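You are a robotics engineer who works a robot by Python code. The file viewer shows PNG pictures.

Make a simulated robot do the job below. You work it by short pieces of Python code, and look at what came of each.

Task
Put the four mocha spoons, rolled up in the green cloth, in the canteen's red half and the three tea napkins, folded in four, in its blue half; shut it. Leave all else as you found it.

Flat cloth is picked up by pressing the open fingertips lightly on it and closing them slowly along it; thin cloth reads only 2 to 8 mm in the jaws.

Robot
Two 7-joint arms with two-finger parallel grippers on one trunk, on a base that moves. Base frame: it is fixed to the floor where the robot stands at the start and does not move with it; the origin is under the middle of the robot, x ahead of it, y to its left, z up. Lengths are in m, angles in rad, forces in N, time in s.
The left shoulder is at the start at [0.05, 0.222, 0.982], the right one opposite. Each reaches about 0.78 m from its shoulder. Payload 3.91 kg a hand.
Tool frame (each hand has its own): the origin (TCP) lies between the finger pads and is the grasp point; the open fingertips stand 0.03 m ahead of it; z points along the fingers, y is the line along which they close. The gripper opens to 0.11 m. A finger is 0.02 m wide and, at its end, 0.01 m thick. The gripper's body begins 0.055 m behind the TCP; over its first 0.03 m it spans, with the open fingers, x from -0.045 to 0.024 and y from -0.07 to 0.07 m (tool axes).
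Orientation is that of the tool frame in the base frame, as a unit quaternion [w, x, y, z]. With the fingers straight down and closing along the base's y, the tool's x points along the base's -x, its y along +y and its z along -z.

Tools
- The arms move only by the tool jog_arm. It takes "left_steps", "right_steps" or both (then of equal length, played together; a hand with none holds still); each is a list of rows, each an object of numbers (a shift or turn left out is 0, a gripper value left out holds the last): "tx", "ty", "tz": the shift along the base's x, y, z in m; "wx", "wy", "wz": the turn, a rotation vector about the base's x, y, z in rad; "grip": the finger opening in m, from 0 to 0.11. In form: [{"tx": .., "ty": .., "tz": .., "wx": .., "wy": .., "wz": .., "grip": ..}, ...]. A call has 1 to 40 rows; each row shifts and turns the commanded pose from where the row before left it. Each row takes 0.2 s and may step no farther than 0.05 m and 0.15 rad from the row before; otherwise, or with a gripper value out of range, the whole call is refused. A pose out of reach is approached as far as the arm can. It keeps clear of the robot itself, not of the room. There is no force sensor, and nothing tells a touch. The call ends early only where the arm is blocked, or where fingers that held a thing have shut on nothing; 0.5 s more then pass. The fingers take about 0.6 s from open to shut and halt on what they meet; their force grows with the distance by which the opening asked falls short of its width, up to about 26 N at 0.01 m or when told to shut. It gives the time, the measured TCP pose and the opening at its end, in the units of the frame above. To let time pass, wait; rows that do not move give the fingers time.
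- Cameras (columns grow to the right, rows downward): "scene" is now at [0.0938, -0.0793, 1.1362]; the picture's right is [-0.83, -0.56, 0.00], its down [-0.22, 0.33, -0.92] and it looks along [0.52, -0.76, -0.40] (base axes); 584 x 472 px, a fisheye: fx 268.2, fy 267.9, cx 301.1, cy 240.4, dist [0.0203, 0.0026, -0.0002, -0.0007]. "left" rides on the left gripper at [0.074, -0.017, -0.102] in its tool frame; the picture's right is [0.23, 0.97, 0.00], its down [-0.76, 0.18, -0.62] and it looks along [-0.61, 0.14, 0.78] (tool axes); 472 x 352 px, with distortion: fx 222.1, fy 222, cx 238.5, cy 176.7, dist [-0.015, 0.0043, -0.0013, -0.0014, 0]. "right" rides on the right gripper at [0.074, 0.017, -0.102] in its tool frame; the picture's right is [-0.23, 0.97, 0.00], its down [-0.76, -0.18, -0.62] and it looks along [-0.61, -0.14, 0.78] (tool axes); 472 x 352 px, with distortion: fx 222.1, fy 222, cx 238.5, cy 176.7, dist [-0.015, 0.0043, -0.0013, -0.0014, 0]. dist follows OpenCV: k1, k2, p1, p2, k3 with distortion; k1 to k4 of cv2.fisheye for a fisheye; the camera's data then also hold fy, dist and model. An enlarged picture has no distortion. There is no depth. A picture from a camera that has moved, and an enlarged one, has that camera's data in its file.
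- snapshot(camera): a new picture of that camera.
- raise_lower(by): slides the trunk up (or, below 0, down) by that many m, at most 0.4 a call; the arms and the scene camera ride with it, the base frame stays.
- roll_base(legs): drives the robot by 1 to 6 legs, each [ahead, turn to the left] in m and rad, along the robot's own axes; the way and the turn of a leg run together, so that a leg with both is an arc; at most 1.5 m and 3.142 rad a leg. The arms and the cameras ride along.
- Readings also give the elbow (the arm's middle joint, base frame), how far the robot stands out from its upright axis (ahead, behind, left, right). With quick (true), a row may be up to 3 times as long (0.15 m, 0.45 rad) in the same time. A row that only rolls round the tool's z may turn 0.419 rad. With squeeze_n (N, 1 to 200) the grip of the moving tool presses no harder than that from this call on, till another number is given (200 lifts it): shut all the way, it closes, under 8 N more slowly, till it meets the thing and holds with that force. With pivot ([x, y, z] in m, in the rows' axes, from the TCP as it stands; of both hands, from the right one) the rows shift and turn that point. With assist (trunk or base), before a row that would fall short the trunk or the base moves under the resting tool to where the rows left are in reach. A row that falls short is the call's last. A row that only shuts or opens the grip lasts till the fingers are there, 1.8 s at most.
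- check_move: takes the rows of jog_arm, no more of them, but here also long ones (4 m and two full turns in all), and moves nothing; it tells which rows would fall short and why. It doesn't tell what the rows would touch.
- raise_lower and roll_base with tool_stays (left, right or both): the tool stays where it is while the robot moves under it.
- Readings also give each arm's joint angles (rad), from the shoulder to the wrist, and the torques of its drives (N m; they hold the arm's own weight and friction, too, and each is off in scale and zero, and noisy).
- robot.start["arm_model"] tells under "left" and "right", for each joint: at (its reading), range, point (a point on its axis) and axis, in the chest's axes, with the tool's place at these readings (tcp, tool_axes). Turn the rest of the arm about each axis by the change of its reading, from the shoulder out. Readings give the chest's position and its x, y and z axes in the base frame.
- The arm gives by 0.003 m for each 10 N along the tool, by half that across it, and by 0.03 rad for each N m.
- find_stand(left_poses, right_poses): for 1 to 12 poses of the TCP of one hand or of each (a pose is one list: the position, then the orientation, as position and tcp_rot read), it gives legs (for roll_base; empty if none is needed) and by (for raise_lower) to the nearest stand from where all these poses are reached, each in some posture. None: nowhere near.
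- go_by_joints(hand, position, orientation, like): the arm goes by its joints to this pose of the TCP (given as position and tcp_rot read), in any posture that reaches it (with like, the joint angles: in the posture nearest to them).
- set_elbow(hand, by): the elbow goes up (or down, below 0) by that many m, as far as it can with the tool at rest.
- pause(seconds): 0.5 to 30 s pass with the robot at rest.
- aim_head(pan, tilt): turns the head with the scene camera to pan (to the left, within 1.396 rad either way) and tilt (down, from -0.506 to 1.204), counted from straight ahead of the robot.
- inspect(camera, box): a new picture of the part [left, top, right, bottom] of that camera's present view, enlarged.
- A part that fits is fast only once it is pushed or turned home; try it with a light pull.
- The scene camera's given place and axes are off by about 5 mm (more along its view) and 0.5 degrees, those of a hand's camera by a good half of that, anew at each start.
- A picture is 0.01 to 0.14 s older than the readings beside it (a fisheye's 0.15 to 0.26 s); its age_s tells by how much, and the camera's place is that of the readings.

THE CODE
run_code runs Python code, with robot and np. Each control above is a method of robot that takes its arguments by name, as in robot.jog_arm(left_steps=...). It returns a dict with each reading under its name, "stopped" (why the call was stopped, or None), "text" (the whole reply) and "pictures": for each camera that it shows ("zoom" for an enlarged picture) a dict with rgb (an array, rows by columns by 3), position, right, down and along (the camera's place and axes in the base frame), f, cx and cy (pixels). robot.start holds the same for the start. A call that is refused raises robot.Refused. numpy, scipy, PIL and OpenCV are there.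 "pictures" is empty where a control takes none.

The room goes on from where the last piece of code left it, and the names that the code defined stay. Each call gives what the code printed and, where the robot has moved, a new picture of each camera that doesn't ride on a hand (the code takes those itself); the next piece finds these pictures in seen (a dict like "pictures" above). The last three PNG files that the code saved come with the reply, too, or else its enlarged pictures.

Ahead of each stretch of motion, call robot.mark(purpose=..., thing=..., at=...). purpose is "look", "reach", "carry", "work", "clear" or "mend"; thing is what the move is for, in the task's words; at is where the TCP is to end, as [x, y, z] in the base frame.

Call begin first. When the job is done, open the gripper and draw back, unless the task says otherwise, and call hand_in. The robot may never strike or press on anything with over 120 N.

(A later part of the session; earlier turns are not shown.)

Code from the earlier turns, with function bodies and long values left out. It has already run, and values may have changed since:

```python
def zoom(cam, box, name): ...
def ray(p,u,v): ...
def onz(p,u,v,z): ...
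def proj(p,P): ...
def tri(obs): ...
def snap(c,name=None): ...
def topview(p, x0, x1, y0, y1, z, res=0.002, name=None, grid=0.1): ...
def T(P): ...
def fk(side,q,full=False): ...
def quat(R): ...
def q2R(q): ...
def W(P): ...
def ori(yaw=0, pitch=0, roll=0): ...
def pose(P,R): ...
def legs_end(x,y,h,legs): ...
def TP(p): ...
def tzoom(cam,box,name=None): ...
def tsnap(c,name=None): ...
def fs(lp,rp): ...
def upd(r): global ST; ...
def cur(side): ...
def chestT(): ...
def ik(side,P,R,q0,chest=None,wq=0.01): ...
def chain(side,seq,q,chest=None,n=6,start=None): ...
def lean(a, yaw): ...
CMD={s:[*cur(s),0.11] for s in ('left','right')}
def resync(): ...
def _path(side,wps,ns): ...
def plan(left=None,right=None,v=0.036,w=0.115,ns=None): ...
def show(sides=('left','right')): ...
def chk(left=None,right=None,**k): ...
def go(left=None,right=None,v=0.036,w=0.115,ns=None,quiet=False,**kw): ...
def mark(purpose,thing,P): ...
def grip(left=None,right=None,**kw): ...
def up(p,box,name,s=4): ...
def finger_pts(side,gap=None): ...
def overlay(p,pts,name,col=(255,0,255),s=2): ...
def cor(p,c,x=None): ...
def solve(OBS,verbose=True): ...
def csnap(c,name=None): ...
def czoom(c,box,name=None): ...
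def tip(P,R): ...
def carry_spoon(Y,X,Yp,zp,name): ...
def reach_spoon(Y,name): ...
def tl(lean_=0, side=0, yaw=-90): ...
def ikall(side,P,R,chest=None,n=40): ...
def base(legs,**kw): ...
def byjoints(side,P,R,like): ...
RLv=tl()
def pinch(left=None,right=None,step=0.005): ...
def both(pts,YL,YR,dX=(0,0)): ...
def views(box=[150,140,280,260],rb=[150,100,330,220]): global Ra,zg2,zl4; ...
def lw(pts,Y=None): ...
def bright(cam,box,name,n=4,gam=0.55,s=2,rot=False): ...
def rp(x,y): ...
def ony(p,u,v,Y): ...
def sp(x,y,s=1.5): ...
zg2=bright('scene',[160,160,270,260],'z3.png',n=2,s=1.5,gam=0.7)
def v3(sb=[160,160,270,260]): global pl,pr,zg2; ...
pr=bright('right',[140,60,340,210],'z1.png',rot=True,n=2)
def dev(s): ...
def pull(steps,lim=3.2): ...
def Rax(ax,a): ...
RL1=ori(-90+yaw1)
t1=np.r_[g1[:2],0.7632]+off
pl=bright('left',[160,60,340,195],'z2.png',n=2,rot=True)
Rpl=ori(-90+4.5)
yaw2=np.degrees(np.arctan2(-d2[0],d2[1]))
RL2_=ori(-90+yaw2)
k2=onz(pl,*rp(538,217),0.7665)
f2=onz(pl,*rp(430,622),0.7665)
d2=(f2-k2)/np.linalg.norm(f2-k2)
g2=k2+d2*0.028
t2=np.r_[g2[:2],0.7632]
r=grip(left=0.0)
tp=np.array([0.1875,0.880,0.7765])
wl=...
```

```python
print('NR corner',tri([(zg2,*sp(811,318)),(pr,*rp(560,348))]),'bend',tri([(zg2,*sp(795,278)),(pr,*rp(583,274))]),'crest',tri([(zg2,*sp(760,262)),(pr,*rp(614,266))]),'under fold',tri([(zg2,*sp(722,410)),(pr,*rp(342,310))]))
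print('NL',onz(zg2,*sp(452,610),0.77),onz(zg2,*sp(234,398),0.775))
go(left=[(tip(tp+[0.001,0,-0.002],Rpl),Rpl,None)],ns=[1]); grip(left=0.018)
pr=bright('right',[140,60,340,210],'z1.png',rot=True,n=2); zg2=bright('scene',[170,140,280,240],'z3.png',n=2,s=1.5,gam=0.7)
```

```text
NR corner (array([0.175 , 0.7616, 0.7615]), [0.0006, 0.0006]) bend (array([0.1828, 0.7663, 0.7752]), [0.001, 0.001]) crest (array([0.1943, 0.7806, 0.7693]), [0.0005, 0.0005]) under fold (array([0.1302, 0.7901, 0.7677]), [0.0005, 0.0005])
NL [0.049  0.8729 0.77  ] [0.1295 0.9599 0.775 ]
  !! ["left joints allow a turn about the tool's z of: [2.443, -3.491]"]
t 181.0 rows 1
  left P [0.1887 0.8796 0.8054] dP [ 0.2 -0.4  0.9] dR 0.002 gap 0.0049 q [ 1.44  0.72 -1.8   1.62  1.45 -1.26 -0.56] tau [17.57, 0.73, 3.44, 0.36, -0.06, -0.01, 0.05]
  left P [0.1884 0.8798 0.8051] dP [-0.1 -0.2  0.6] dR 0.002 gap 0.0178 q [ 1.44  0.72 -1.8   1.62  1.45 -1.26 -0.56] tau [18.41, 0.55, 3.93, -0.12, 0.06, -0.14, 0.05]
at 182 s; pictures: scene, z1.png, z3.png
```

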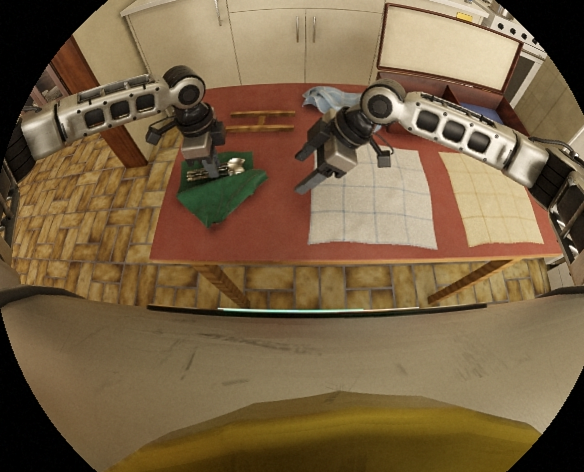

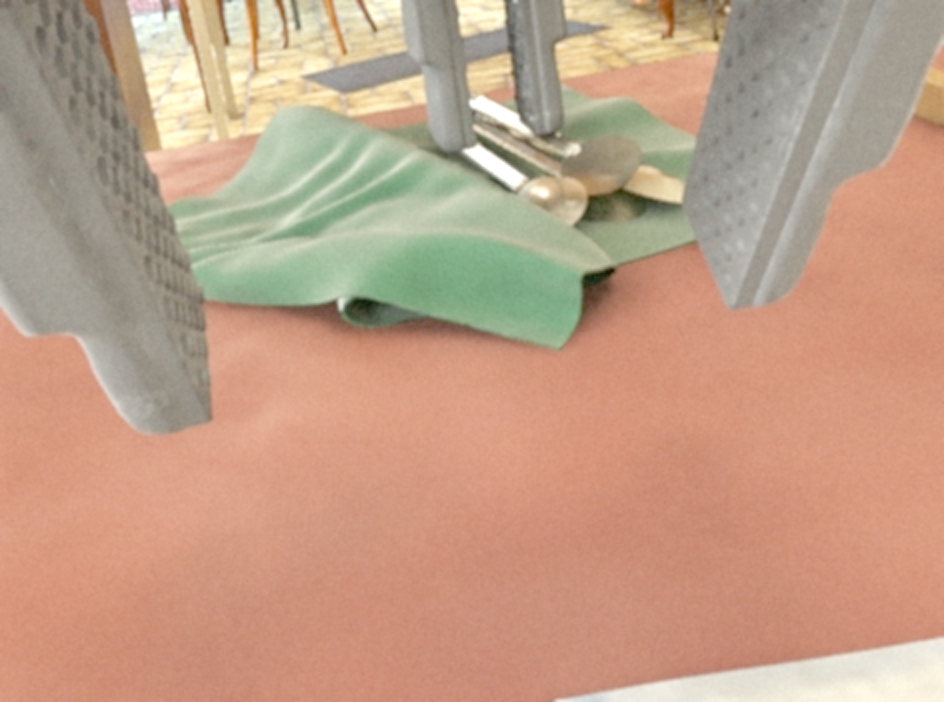

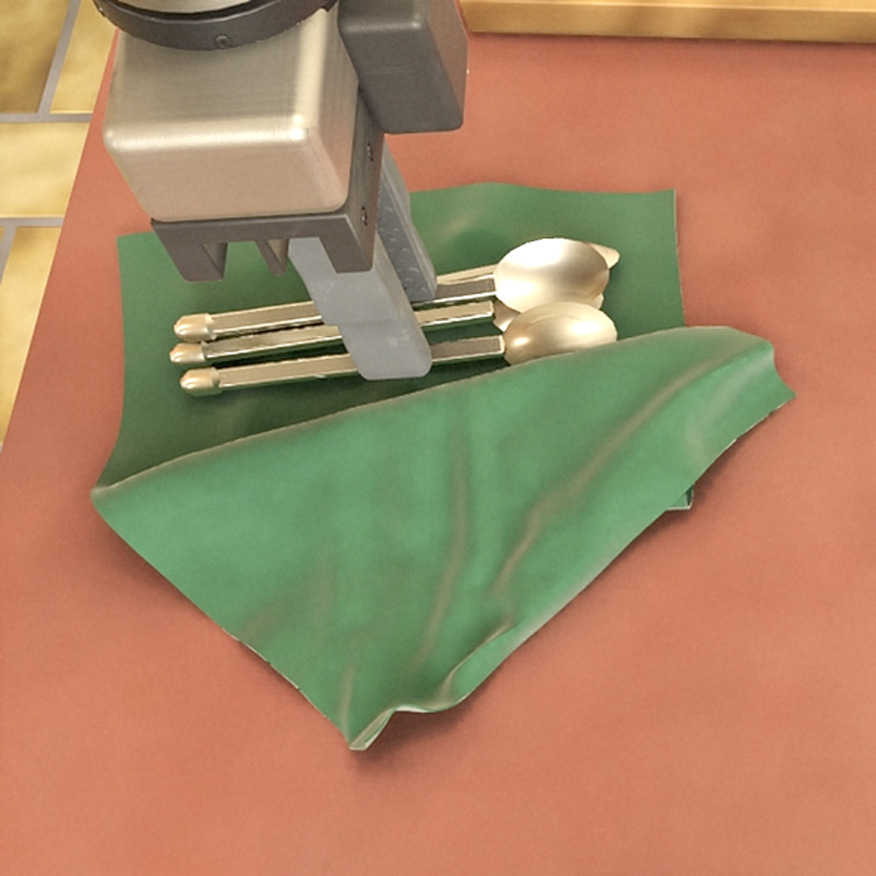

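```python
RLn=Rax('z',47)@tl(0,-12); RRn=Rax('z',47)@tl(0,12,90)
tL=np.array([0.064,0.874,0.7635]); tR=np.array([0.177,0.771,0.765])
wl=[(tip(tp+[-0.003,0.003,0.025],Rpl),Rpl,0.022),(tip([0.10,0.89,0.81],Rax('z',25)@tl(0,-8)),Rax('z',25)@tl(0,-8),0.028),(tip(tL+[0,0,0.03],RLn),RLn,0.028)]
wr=[([0.155,0.695,0.835],Rax('z',8)@tl(0,31,90),0.06),(tip([0.172,0.745,0.812],Rax('z',30)@tl(0,20,90)),Rax('z',30)@tl(0,20,90),0.035),(tip(tR+[0,0,0.028],RRn),RRn,0.022)]
r=chk(left=wl,right=wr,ns=[2,None,None])
assert 'every row' in r['text']
mark('mend',"green cloth's near corners",tip(tL,RLn))
go(left=wl,right=wr,ns=[2,None,None]); v3([150,140,280,270])
```

```text
10 rows: every row is in reach
  !! ["left joints allow a turn about the tool's z of: [3.665, -2.443]", "right joints allow a turn about the tool's z of: [4.363, -1.571]"]
t 184.3 rows 10
  left P [0.0594 0.8778 0.8239] dP [-0.  -0.4  1.1] dR 0.007 gap 0.028 q [ 1.34  1.1  -1.78  2.29  1.1  -1.14  0.53] tau [11.74, 0.6, 2.91, 0.95, -0.01, -0.01, -0.01]
  right P [0.1812 0.7671 0.823 ] dP [-0.4  0.4  0.7] dR 0.007 gap 0.022 q [ 1.31 -0.05 -1.56  1.03  1.53 -1.41 -1.33] tau [13.49, -1.32, 5.55, 1.8, 0.11, 0.2, 0.04]
at 184 s; pictures: scene, z1.png, z2.png, z3.png
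```

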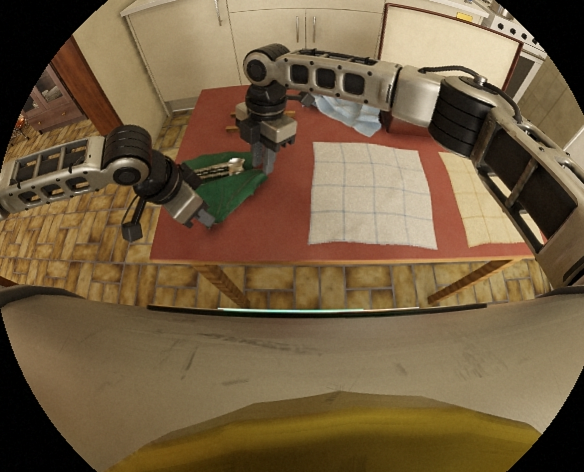

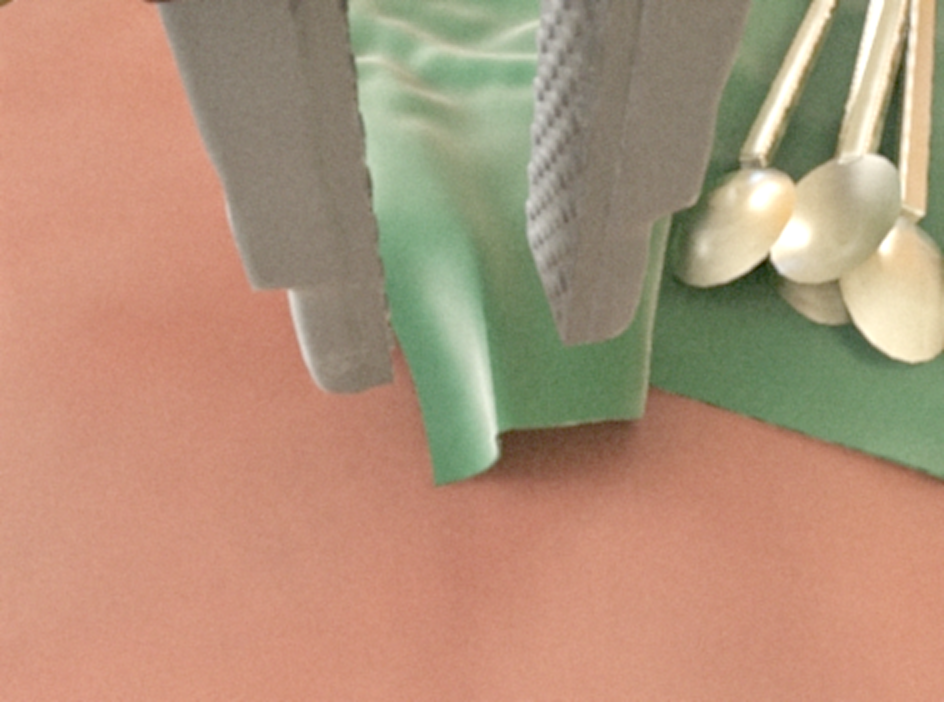

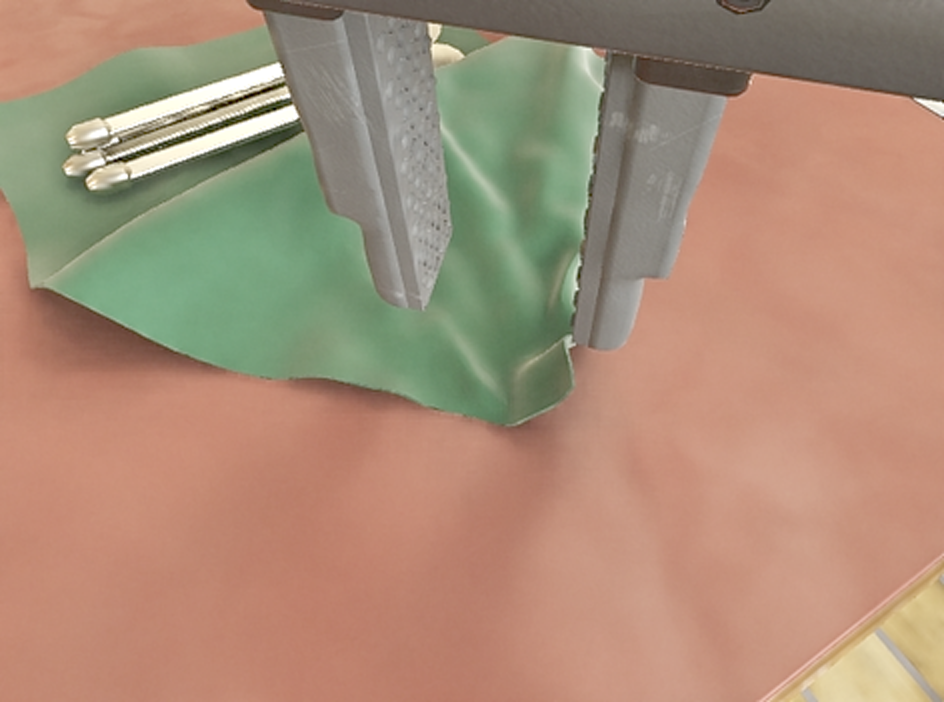

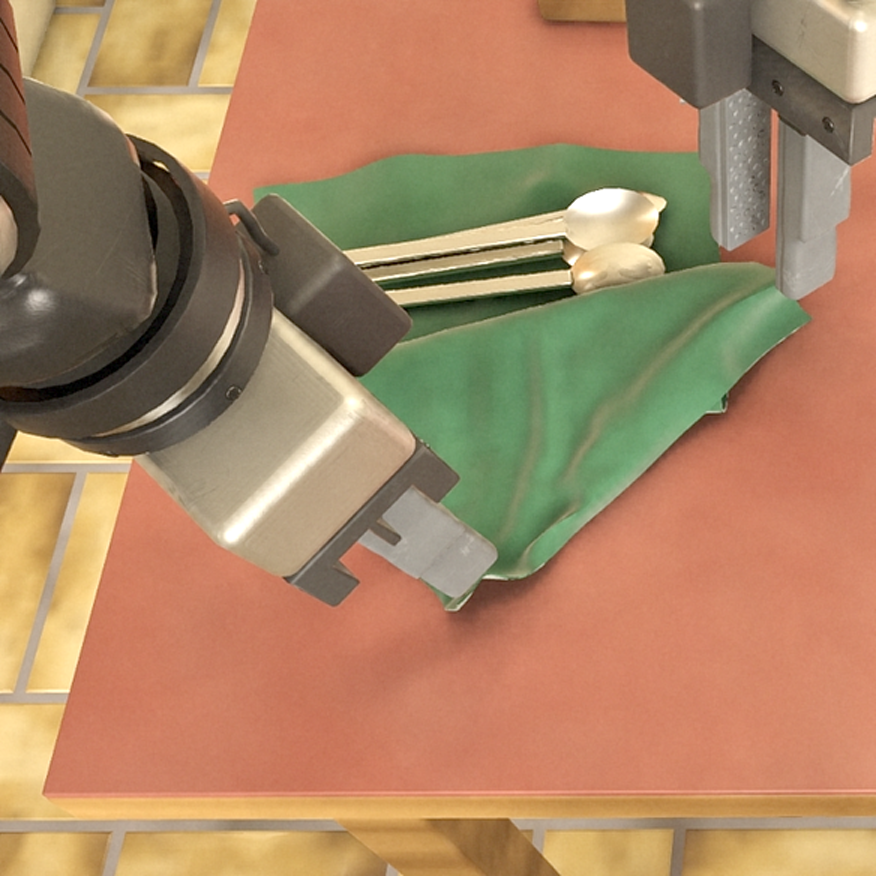

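```python
a=tri([(pl,*rp(571,392)),(zg2,*sp(452,610))]); b=tri([(pl,*rp(570,341)),(zg2,*sp(483,578))]); print(a,b,onz(pl,*rp(512,424),0.762))
tL=np.array([0.0585,0.869,0.7640]); tR=np.array([0.177,0.7705,0.7650])
go(left=[(tip(tL,RLn),RLn,0.026)],right=[(tip(tR,RRn),RRn,0.022)],ns=[4])
r=grip(left=0.0,right=0.0,squeeze_n=10)
v3([150,140,280,270])
```

```text
(array([0.0446, 0.8689, 0.7803]), [0.0005, 0.0005]) (array([0.0568, 0.8611, 0.7785]), [0.0001, 0.0001]) [0.054  0.8763 0.762 ]
  !! ["left joints allow a turn about the tool's z of: [3.84, -2.618]", "right joints allow a turn about the tool's z of: [4.363, -1.571]"]
t 185.6 rows 4
  left P [0.0538 0.8728 0.7938] dP [-0.2 -0.5  0.5] dR 0.002 gap 0.0248 q [ 1.3   1.06 -1.84  2.26  1.   -1.09  0.58] tau [11.41, 1.5, 3.39, 1.46, -0.06, 0.13, 0.03]
  right P [0.1816 0.7665 0.7944] dP [0.1 0.3 0.1] dR 0.003 gap 0.022 q [ 1.26 -0.07 -1.57  0.98  1.5  -1.37 -1.36] tau [12.6, -2.61, 5.34, 1.52, 0.17, 0.15, -0.05]
  left P [0.0537 0.8729 0.7944] dP [-0.2 -0.4  1.1] dR 0.004 gap 0.0021 q [ 1.3   1.06 -1.84  2.26  1.   -1.09  0.58] tau [11.39, 1.09, 3.03, 1.55, -0.03, 0.09, -0.02]
  right P [0.1815 0.7666 0.7943] dP [-0.1  0.4 -0. ] dR 0.003 gap 0.0018 q [ 1.26 -0.07 -1.57  0.98  1.5  -1.37 -1.36] tau [13.2, -1.89, 5.21, 1.8, 0.15, 0.1, -0.01]
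at 188 s; pictures: scene, z1.png, z2.png, z3.png
```

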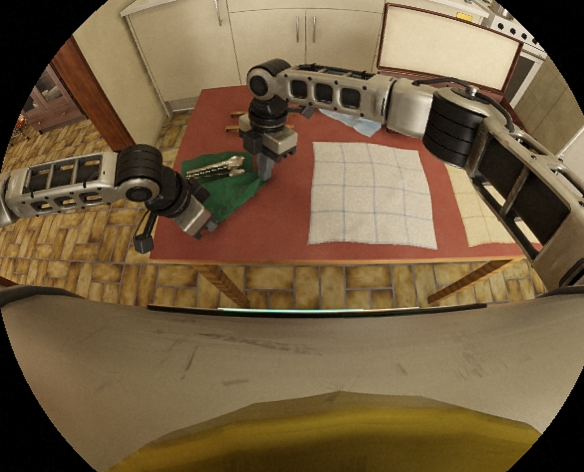

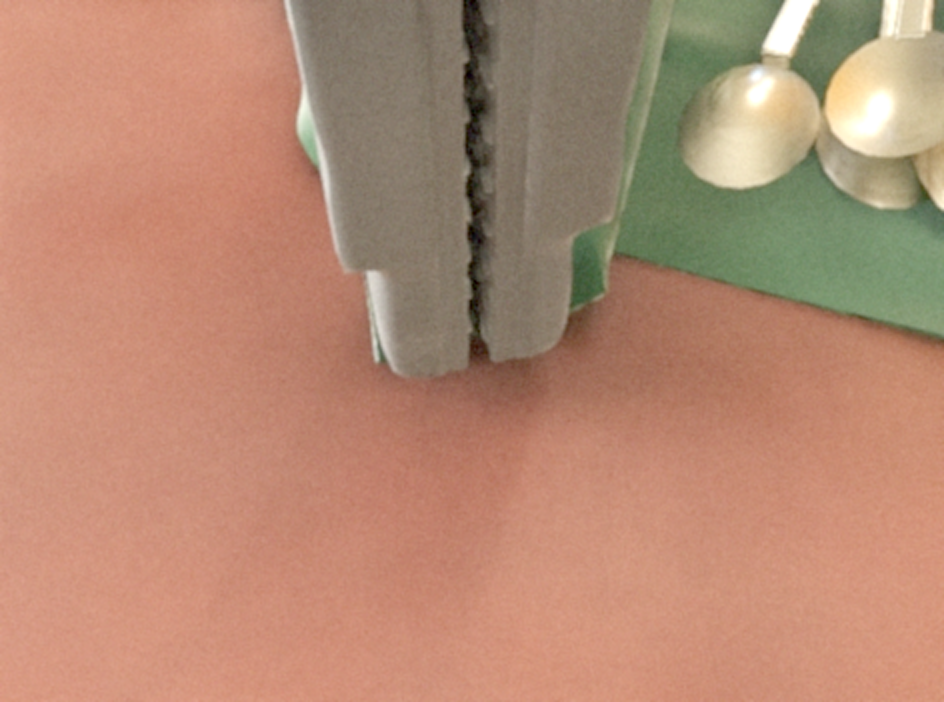

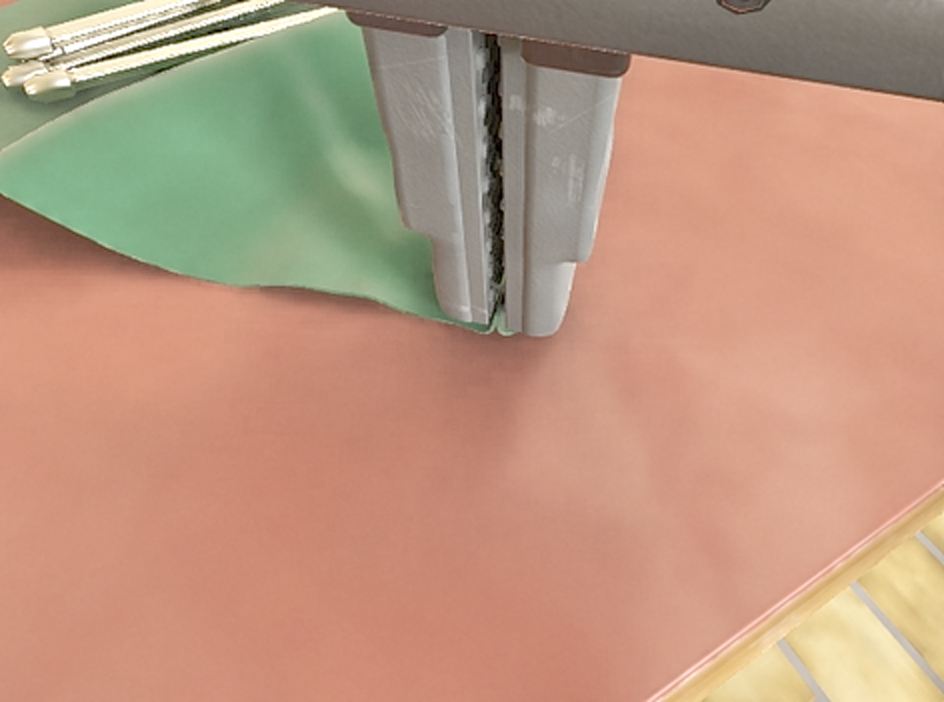

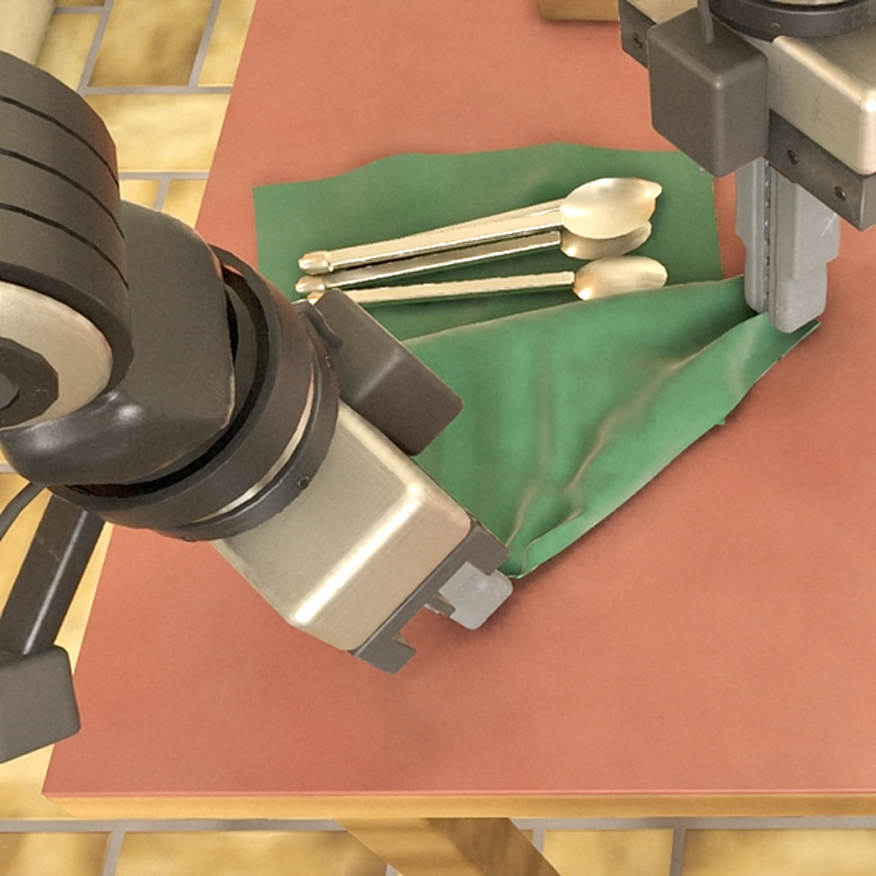

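```python
wl=[(tip([0.04,0.895,0.79],Rax('z',30)@tl(0,-12)),Rax('z',30)@tl(0,-12),None),(tip([-0.006,0.955,0.772],tl(15,-15)),tl(15,-15),None)]
wr=[(tip([0.112,0.766,0.795],Rax('z',30)@tl(0,12,90)),Rax('z',30)@tl(0,12,90),None),(tip([0.003,0.801,0.772],tl(15,15,90)),tl(15,15,90),None)]
r=chk(left=wl,right=wr,ns=[4,7])
assert 'every row' in r['text']
mark('mend',"green cloth (pull the pleat out)",wl[-1][0])
go(left=wl,right=wr,ns=[4,7]); v3([140,140,280,280])
```

```text
11 rows: every row is in reach
  !! ["left joints allow a turn about the tool's z of: [2.269, -3.665]", "right joints allow a turn about the tool's z of: [2.967, -4.014]"]
t 190.2 rows 11
  left P [-0.0134  0.9626  0.8005] dP [ 0.1 -0.2  0.5] dR 0.005 gap 0.0021 q [ 1.26  1.64 -1.97  2.43  0.93 -0.75 -0.62] tau [5.23, 1.6, 2.56, 2.0, 0.02, 0.26, 0.12]
  right P [-0.0048  0.7934  0.8   ] dP [-0.3  0.2  0. ] dR 0.005 gap 0.0018 q [ 1.16  0.02 -1.78  1.96  0.76 -1.4   0.41] tau [8.51, -2.46, 5.94, 2.58, -0.24, 0.27, -0.06]
at 190 s; pictures: scene, z1.png, z2.png, z3.png
```

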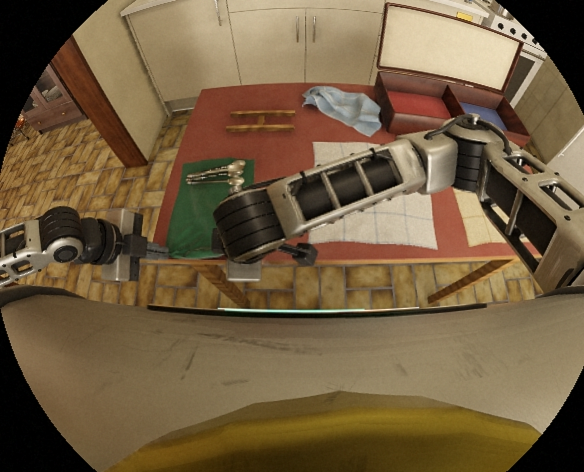

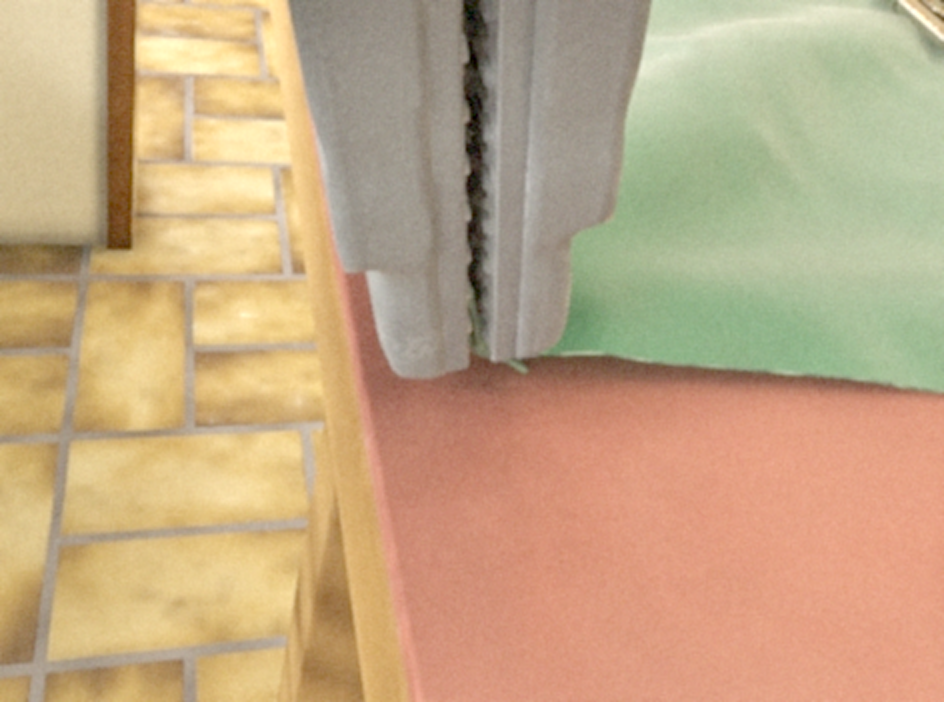

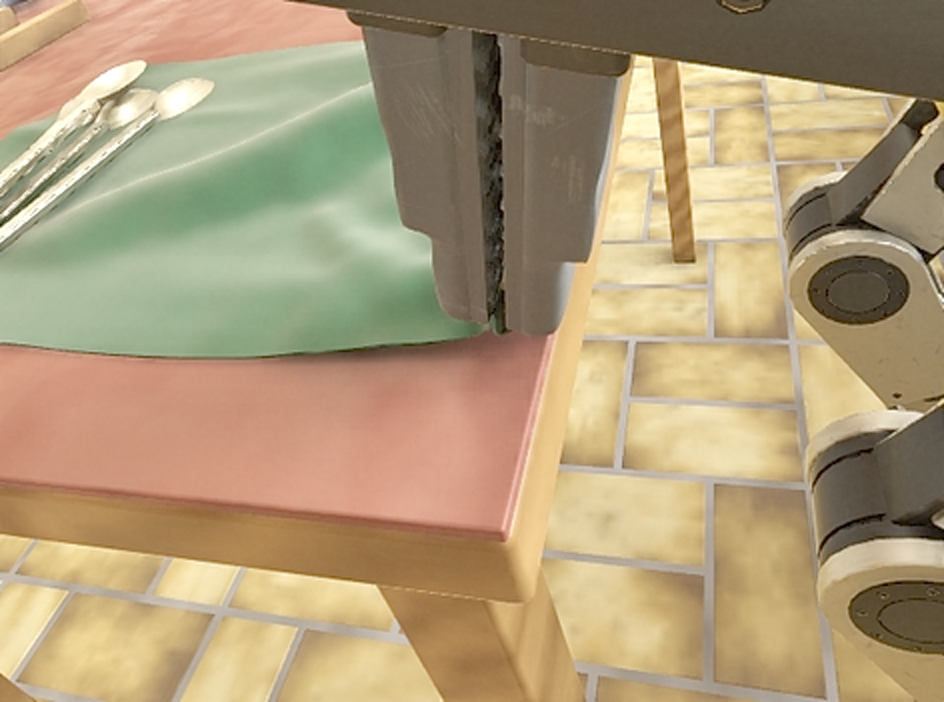

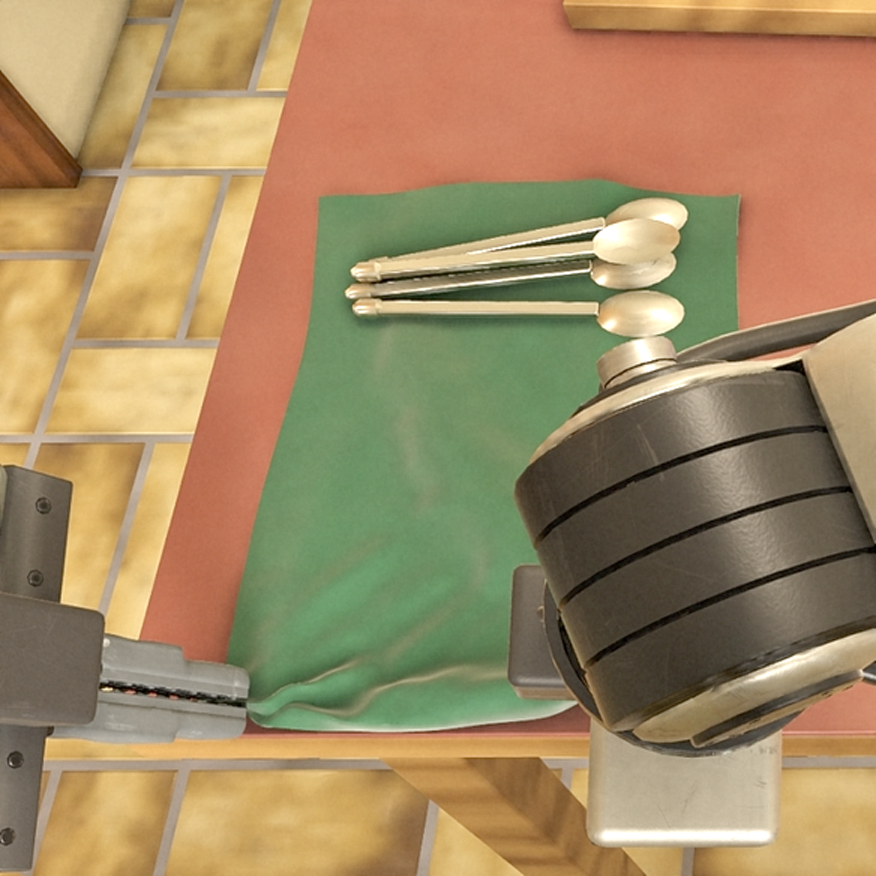

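```python
print('far edge',[onz(zg2,*sp(*uv),0.7615)[:2] for uv in [(319,196),(470,182),(600,180),(680,196),(739,196)]])
print('necks',[onz(zg2,*sp(*uv),0.767)[:2] for uv in [(603,223),(592,266),(597,309)]],'fin',[onz(zg2,*sp(*uv),0.767)[:2] for uv in [(352,268),(346,291),(353,307)]],'tips',onz(zg2,*sp(687,213),0.766))
mark('clear',"green cloth's near corners",CMD['left'][0]+[0,0,0.03])
grip(left=0.02,right=0.02,squeeze_n=200)
Rg_=ori(-90+3); Rf=tl(0,22,90)
wl=[(tip([-0.008,0.958,0.802],tl(12,-12)),tl(12,-12),0.025),(tip([0.10,0.91,0.815],tl(4,-4)),tl(4,-4),0.05),(tip([0.184,0.875,0.792],Rg_),Rg_,0.064)]
wr=[(tip([0.001,0.797,0.802],tl(12,15,90)),tl(12,15,90),0.025),(tip([0.11,0.765,0.82],tl(4,24,90)),tl(4,24,90),0.025),(tip([0.215,0.755,0.805],tl(0,28,90)),tl(0,28,90),0.022)]
r=chk(left=wl,right=wr,ns=[2,4,4]); assert 'every row' in r['text']
mark('mend',"four mocha spoons (gather them)",tip([0.172,0.875,0.764],Rg_))
go(left=wl,right=wr,ns=[2,4,4]); v3([150,140,280,280])
```

```text
far edge [array([0.2285, 0.9742]), array([0.2361, 0.9116]), array([0.2372, 0.8566]), array([0.2285, 0.8218]), array([0.2285, 0.7969])]
necks [array([0.2095, 0.8506]), array([0.1875, 0.8525]), array([0.1661, 0.848 ])] fin [array([0.1864, 0.9499]), array([0.1749, 0.9501]), array([0.1671, 0.9458])] tips [0.2156 0.8168 0.766 ]
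  left P [-0.0134  0.9627  0.8006] dP [ 0.1 -0.1  0.6] dR 0.005 gap 0.0199 q [ 1.26  1.64 -1.97  2.43  0.93 -0.75 -0.62] tau [4.79, 1.83, 2.37, 2.05, -0.06, 0.39, 0.09]
  right P [-0.0048  0.7934  0.8   ] dP [-0.3  0.2  0. ] dR 0.005 gap 0.0199 q [ 1.16  0.03 -1.78  1.96  0.76 -1.4   0.41] tau [8.44, -2.41, 5.82, 2.9, -0.35, 0.18, -0.02]
10 rows: every row is in reach
  !! ["left joints allow a turn about the tool's z of: [2.443, -3.491]", "right joints allow a turn about the tool's z of: [3.665, -2.269]"]
t 193.2 rows 10
  left P [0.1835 0.874  0.8224] dP [-0.5 -1.   0.4] dR 0.005 gap 0.0644 q [ 1.44  0.73 -1.75  1.66  1.45 -1.32 -0.56] tau [17.87, 0.4, 3.8, 0.21, -0.1, 0.02, 0.11]
  right P [0.2149 0.7407 0.8318] dP [-0.1 -0.2  0.3] dR 0.004 gap 0.0217 q [ 1.21  0.22 -1.43  1.27  1.5  -1.11 -0.61] tau [12.88, -0.74, 5.94, 2.57, 0.13, 0.5, 0.04]
at 193 s; pictures: scene, z1.png, z2.png, z3.png
```

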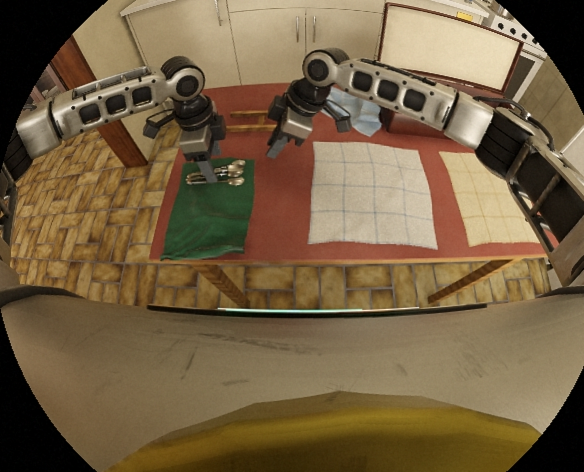

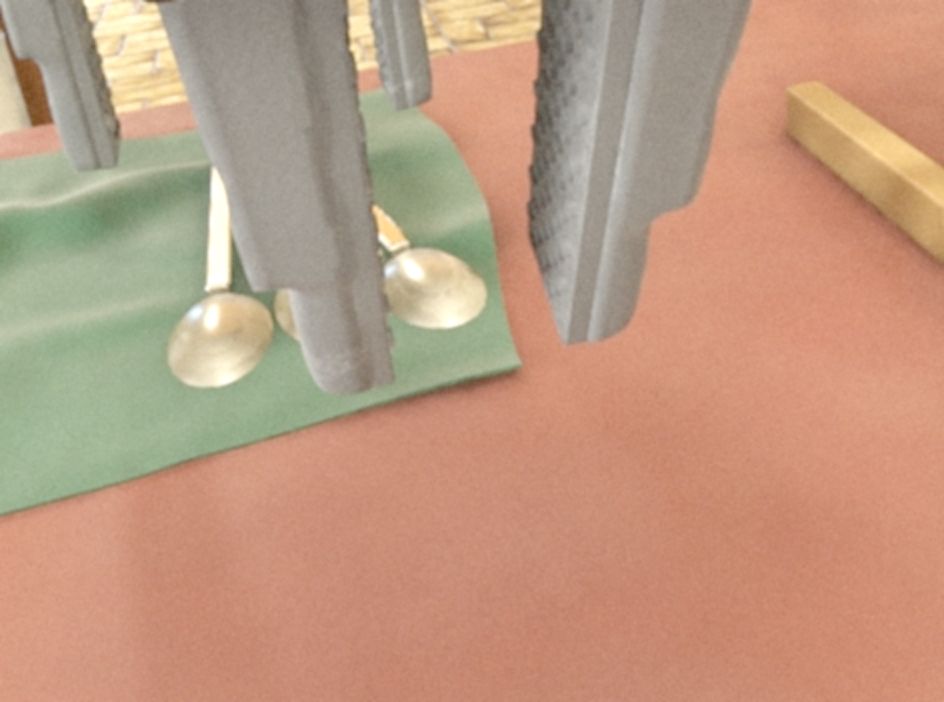

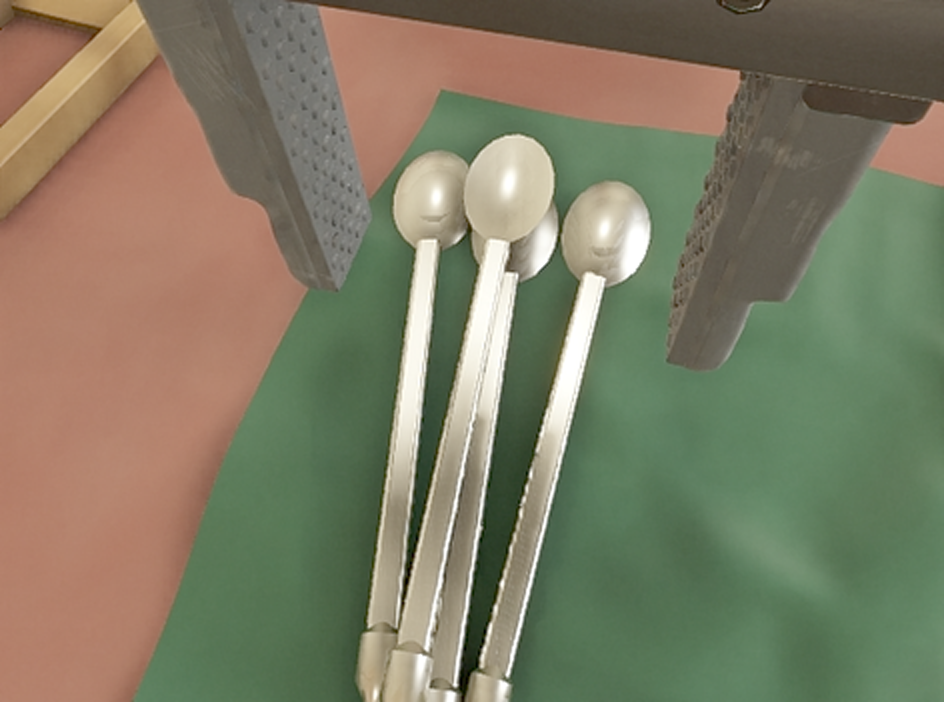

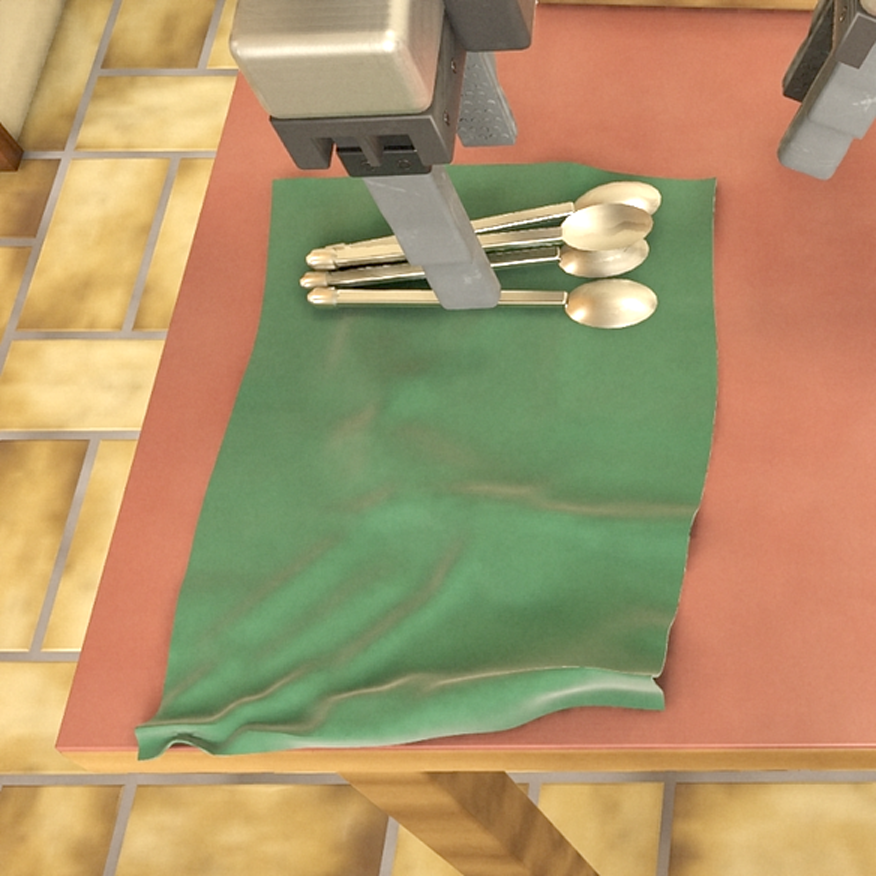

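```python
cR=onz(pl,*rp(441,90),0.761); print(cR, onz(zg2,*sp(716,178),0.761), onz(zg2,*sp(272,180),0.761))
Rf=tl(0,6,90); tF=np.array([0.2185,0.8065,0.760])
wr=[(tip(tF+[0,-0.006,0.02],Rf),Rf,0.022),(tip(tF,Rf),Rf,0.022)]
wl=[(tip([0.1855,0.868,0.778],Rg_),Rg_,0.062),(tip([0.1855,0.867,0.7636],Rg_),Rg_,0.060)]
r=chk(left=wl,right=wr,ns=[4,3])
if 'every row' in r['text']:
    go(left=wl,right=wr,ns=[4,3])
    go(left=[(tip([0.168,0.867,0.7636],Rg_),Rg_,0.024)],ns=[8])
    v3([150,140,280,280])
```

```text
[0.229  0.7952 0.761 ] [0.2297 0.7965 0.761 ] [0.2286 0.9746 0.761 ]
7 rows: every row is in reach
  !! ["left joints allow a turn about the tool's z of: [2.443, -2.618]", "right joints allow a turn about the tool's z of: [1.92, -2.269]"]
t 195.3 rows 7
  left P [0.1846 0.8675 0.7935] dP [-0.9  0.5 -0.1] dR 0.008 gap 0.0581 q [ 1.4   0.69 -1.79  1.62  1.42 -1.24 -0.55] tau [19.71, -0.35, 3.85, 0.17, -0.13, 0.18, 0.13]
  right P [0.219  0.8031 0.7919] dP [ 0.5 -0.3  2.1] dR 0.010 gap 0.0217 q [ 1.26 -0.27 -1.57  0.68  1.39 -1.3  -0.62] tau [11.27, -4.05, 3.37, 2.13, 0.3, 0.06, 0.02]
  !! ["left joints allow a turn about the tool's z of: [2.269, -2.967]"]
t 197.5 rows 8
  left P [0.1683 0.8669 0.7942] dP [ 0.3 -0.1  0.6] dR 0.004 gap 0.0245 q [ 1.4   0.72 -1.8   1.7   1.4  -1.25 -0.5 ] tau [17.42, 0.73, 3.82, 0.69, 0.01, -0.13, 0.05]
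at 198 s; pictures: scene, z1.png, z2.png, z3.png
```

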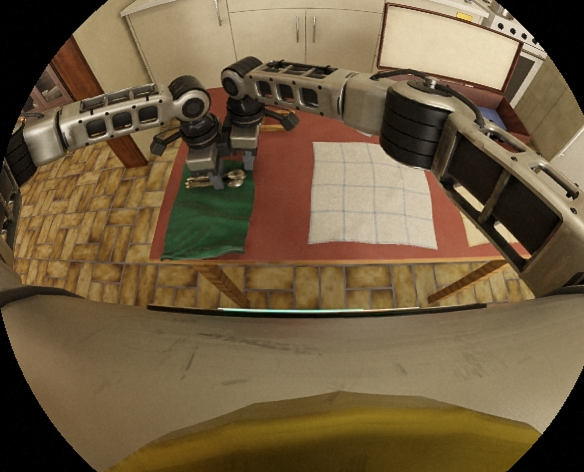

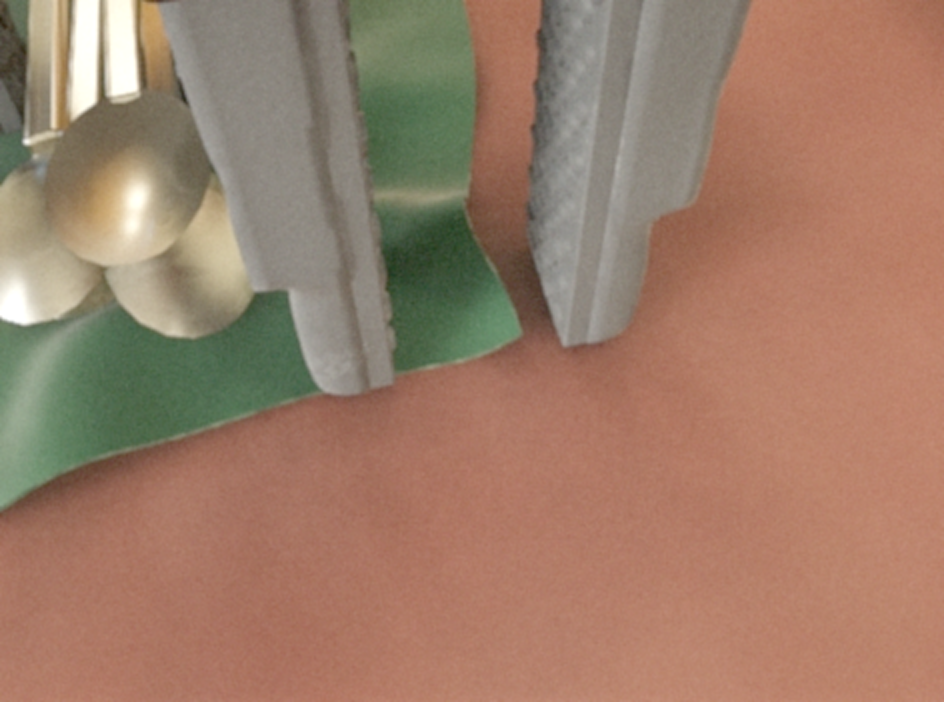

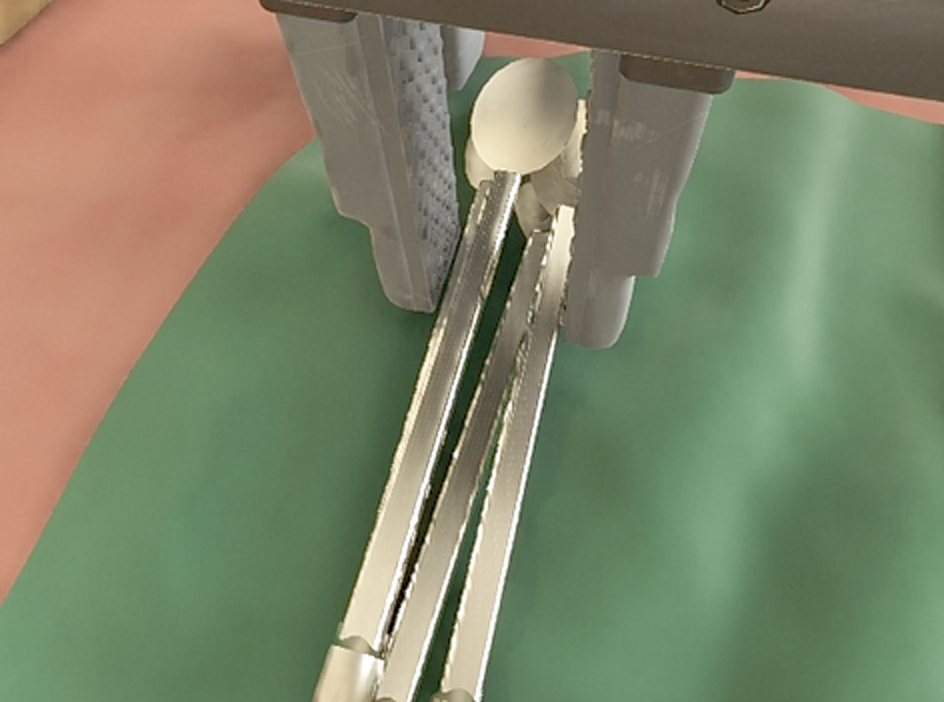

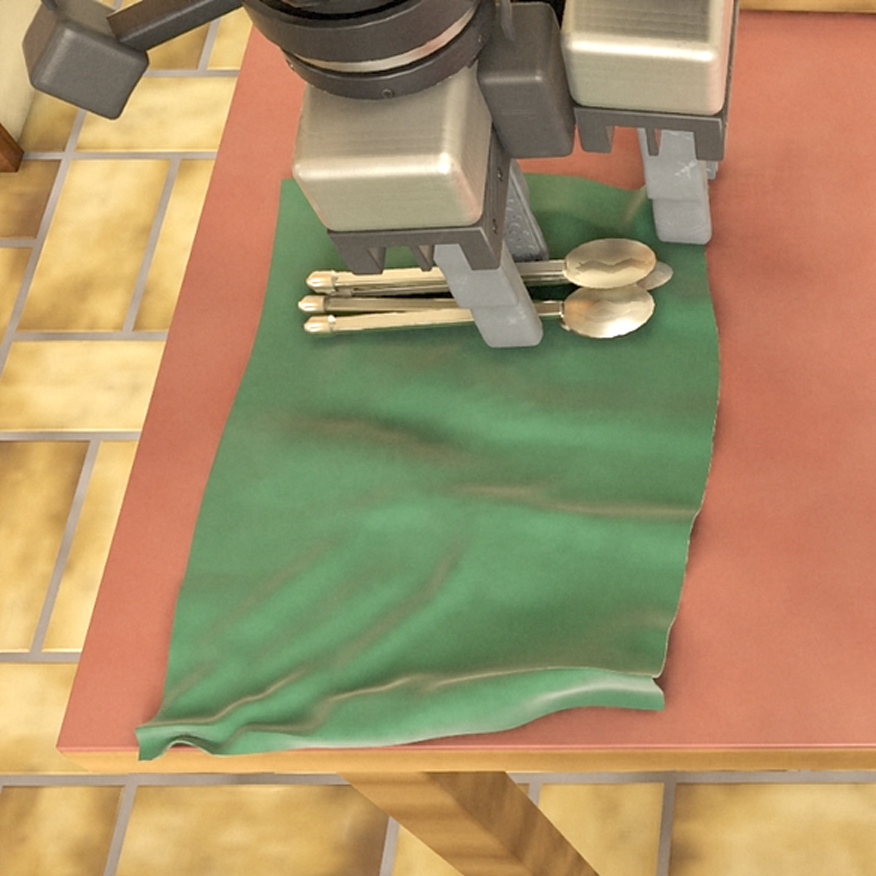

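```python
tFL=np.array([0.2175,0.9625,0.759]); Rf2=tl(0,2,90)
wl=[(tip([0.169,0.870,0.79],Rg_),Rg_,0.027),(tip([0.21,0.955,0.79],RLv),RLv,0.024),(tip(tFL,RLv),RLv,0.024)]
wr=[(None,None,None),(tip([0.2185,0.8068,0.7592],Rf2),Rf2,0.022),(None,None,None)]
r=chk(left=wl,right=wr,ns=[3,3,3]); assert 'every row' in r['text']
mark('reach',"green cloth's far corners",wl[-1][0])
go(left=wl,right=wr,ns=[3,3,3])
pl=bright('left',[110,20,390,230],'z2.png',n=1,rot=True)
def pinch2(left=None,right=None,n=5):
    # close slowly; the shift (table frame) is spread over the closing
    a={}
    for s,d in (('left',left),('right',right)):
        if d is not None: a[s]=[(CMD[s][0]+np.array(d)*0.6+1e-5,None,0.012),(CMD[s][0]+np.array(d)+2e-5,None,0.0)]
    go(**a,ns=[n,2],quiet=True); return grip(**{s:0.0 for s in a})
mark('work',"green cloth (pinch its far corners)",wl[-1][0])
pinch2([-0.004,0,0],[-0.004,0,0],n=3)
pr=bright('right',[140,60,340,210],'z1.png',rot=True,n=1); pl=bright('left',[110,20,390,230],'z3.png',n=1,rot=True)
```

```text
9 rows: every row is in reach
  !! ["left joints allow a turn about the tool's z of: [2.094, -3.84]", "right joints allow a turn about the tool's z of: [3.665, -2.269]"]
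t 200.4 rows 9
  left P [0.2171 0.9625 0.791 ] dP [-0.4 -0.   2. ] dR 0.004 gap 0.0245 q [ 1.39  0.82 -1.78  1.44  1.49 -1.22 -0.92] tau [15.84, 0.34, 3.22, -0.1, -0.03, 0.21, 0.08]
  right P [0.2184 0.8059 0.7922] dP [-0.1  0.1  3. ] dR 0.008 gap 0.0217 q [ 1.27 -0.37 -1.6   0.53  1.38 -1.35 -0.65] tau [9.95, -3.31, 2.5, 1.17, 0.04, 0.18, -0.01]
  !! ["left joints allow a turn about the tool's z of: [2.094, -3.84]", "right joints allow a turn about the tool's z of: [3.665, -2.269]"]
  left P [0.214  0.9625 0.7911] dP [ 0.5 -0.1  2.1] dR 0.005 gap 0.0018 q [ 1.39  0.83 -1.78  1.46  1.48 -1.22 -0.91] tau [16.51, 0.91, 3.28, 0.02, 0.07, -0.11, 0.06]
  right P [0.2145 0.8065 0.7915] dP [-0.   0.7  2.3] dR 0.005 gap 0.0018 q [ 1.27 -0.35 -1.6   0.58  1.37 -1.35 -0.62] tau [11.2, -2.74, 3.19, 1.24, 0.01, 0.15, -0.02]
at 218 s; pictures: scene, z2.png, z1.png, z3.png
```

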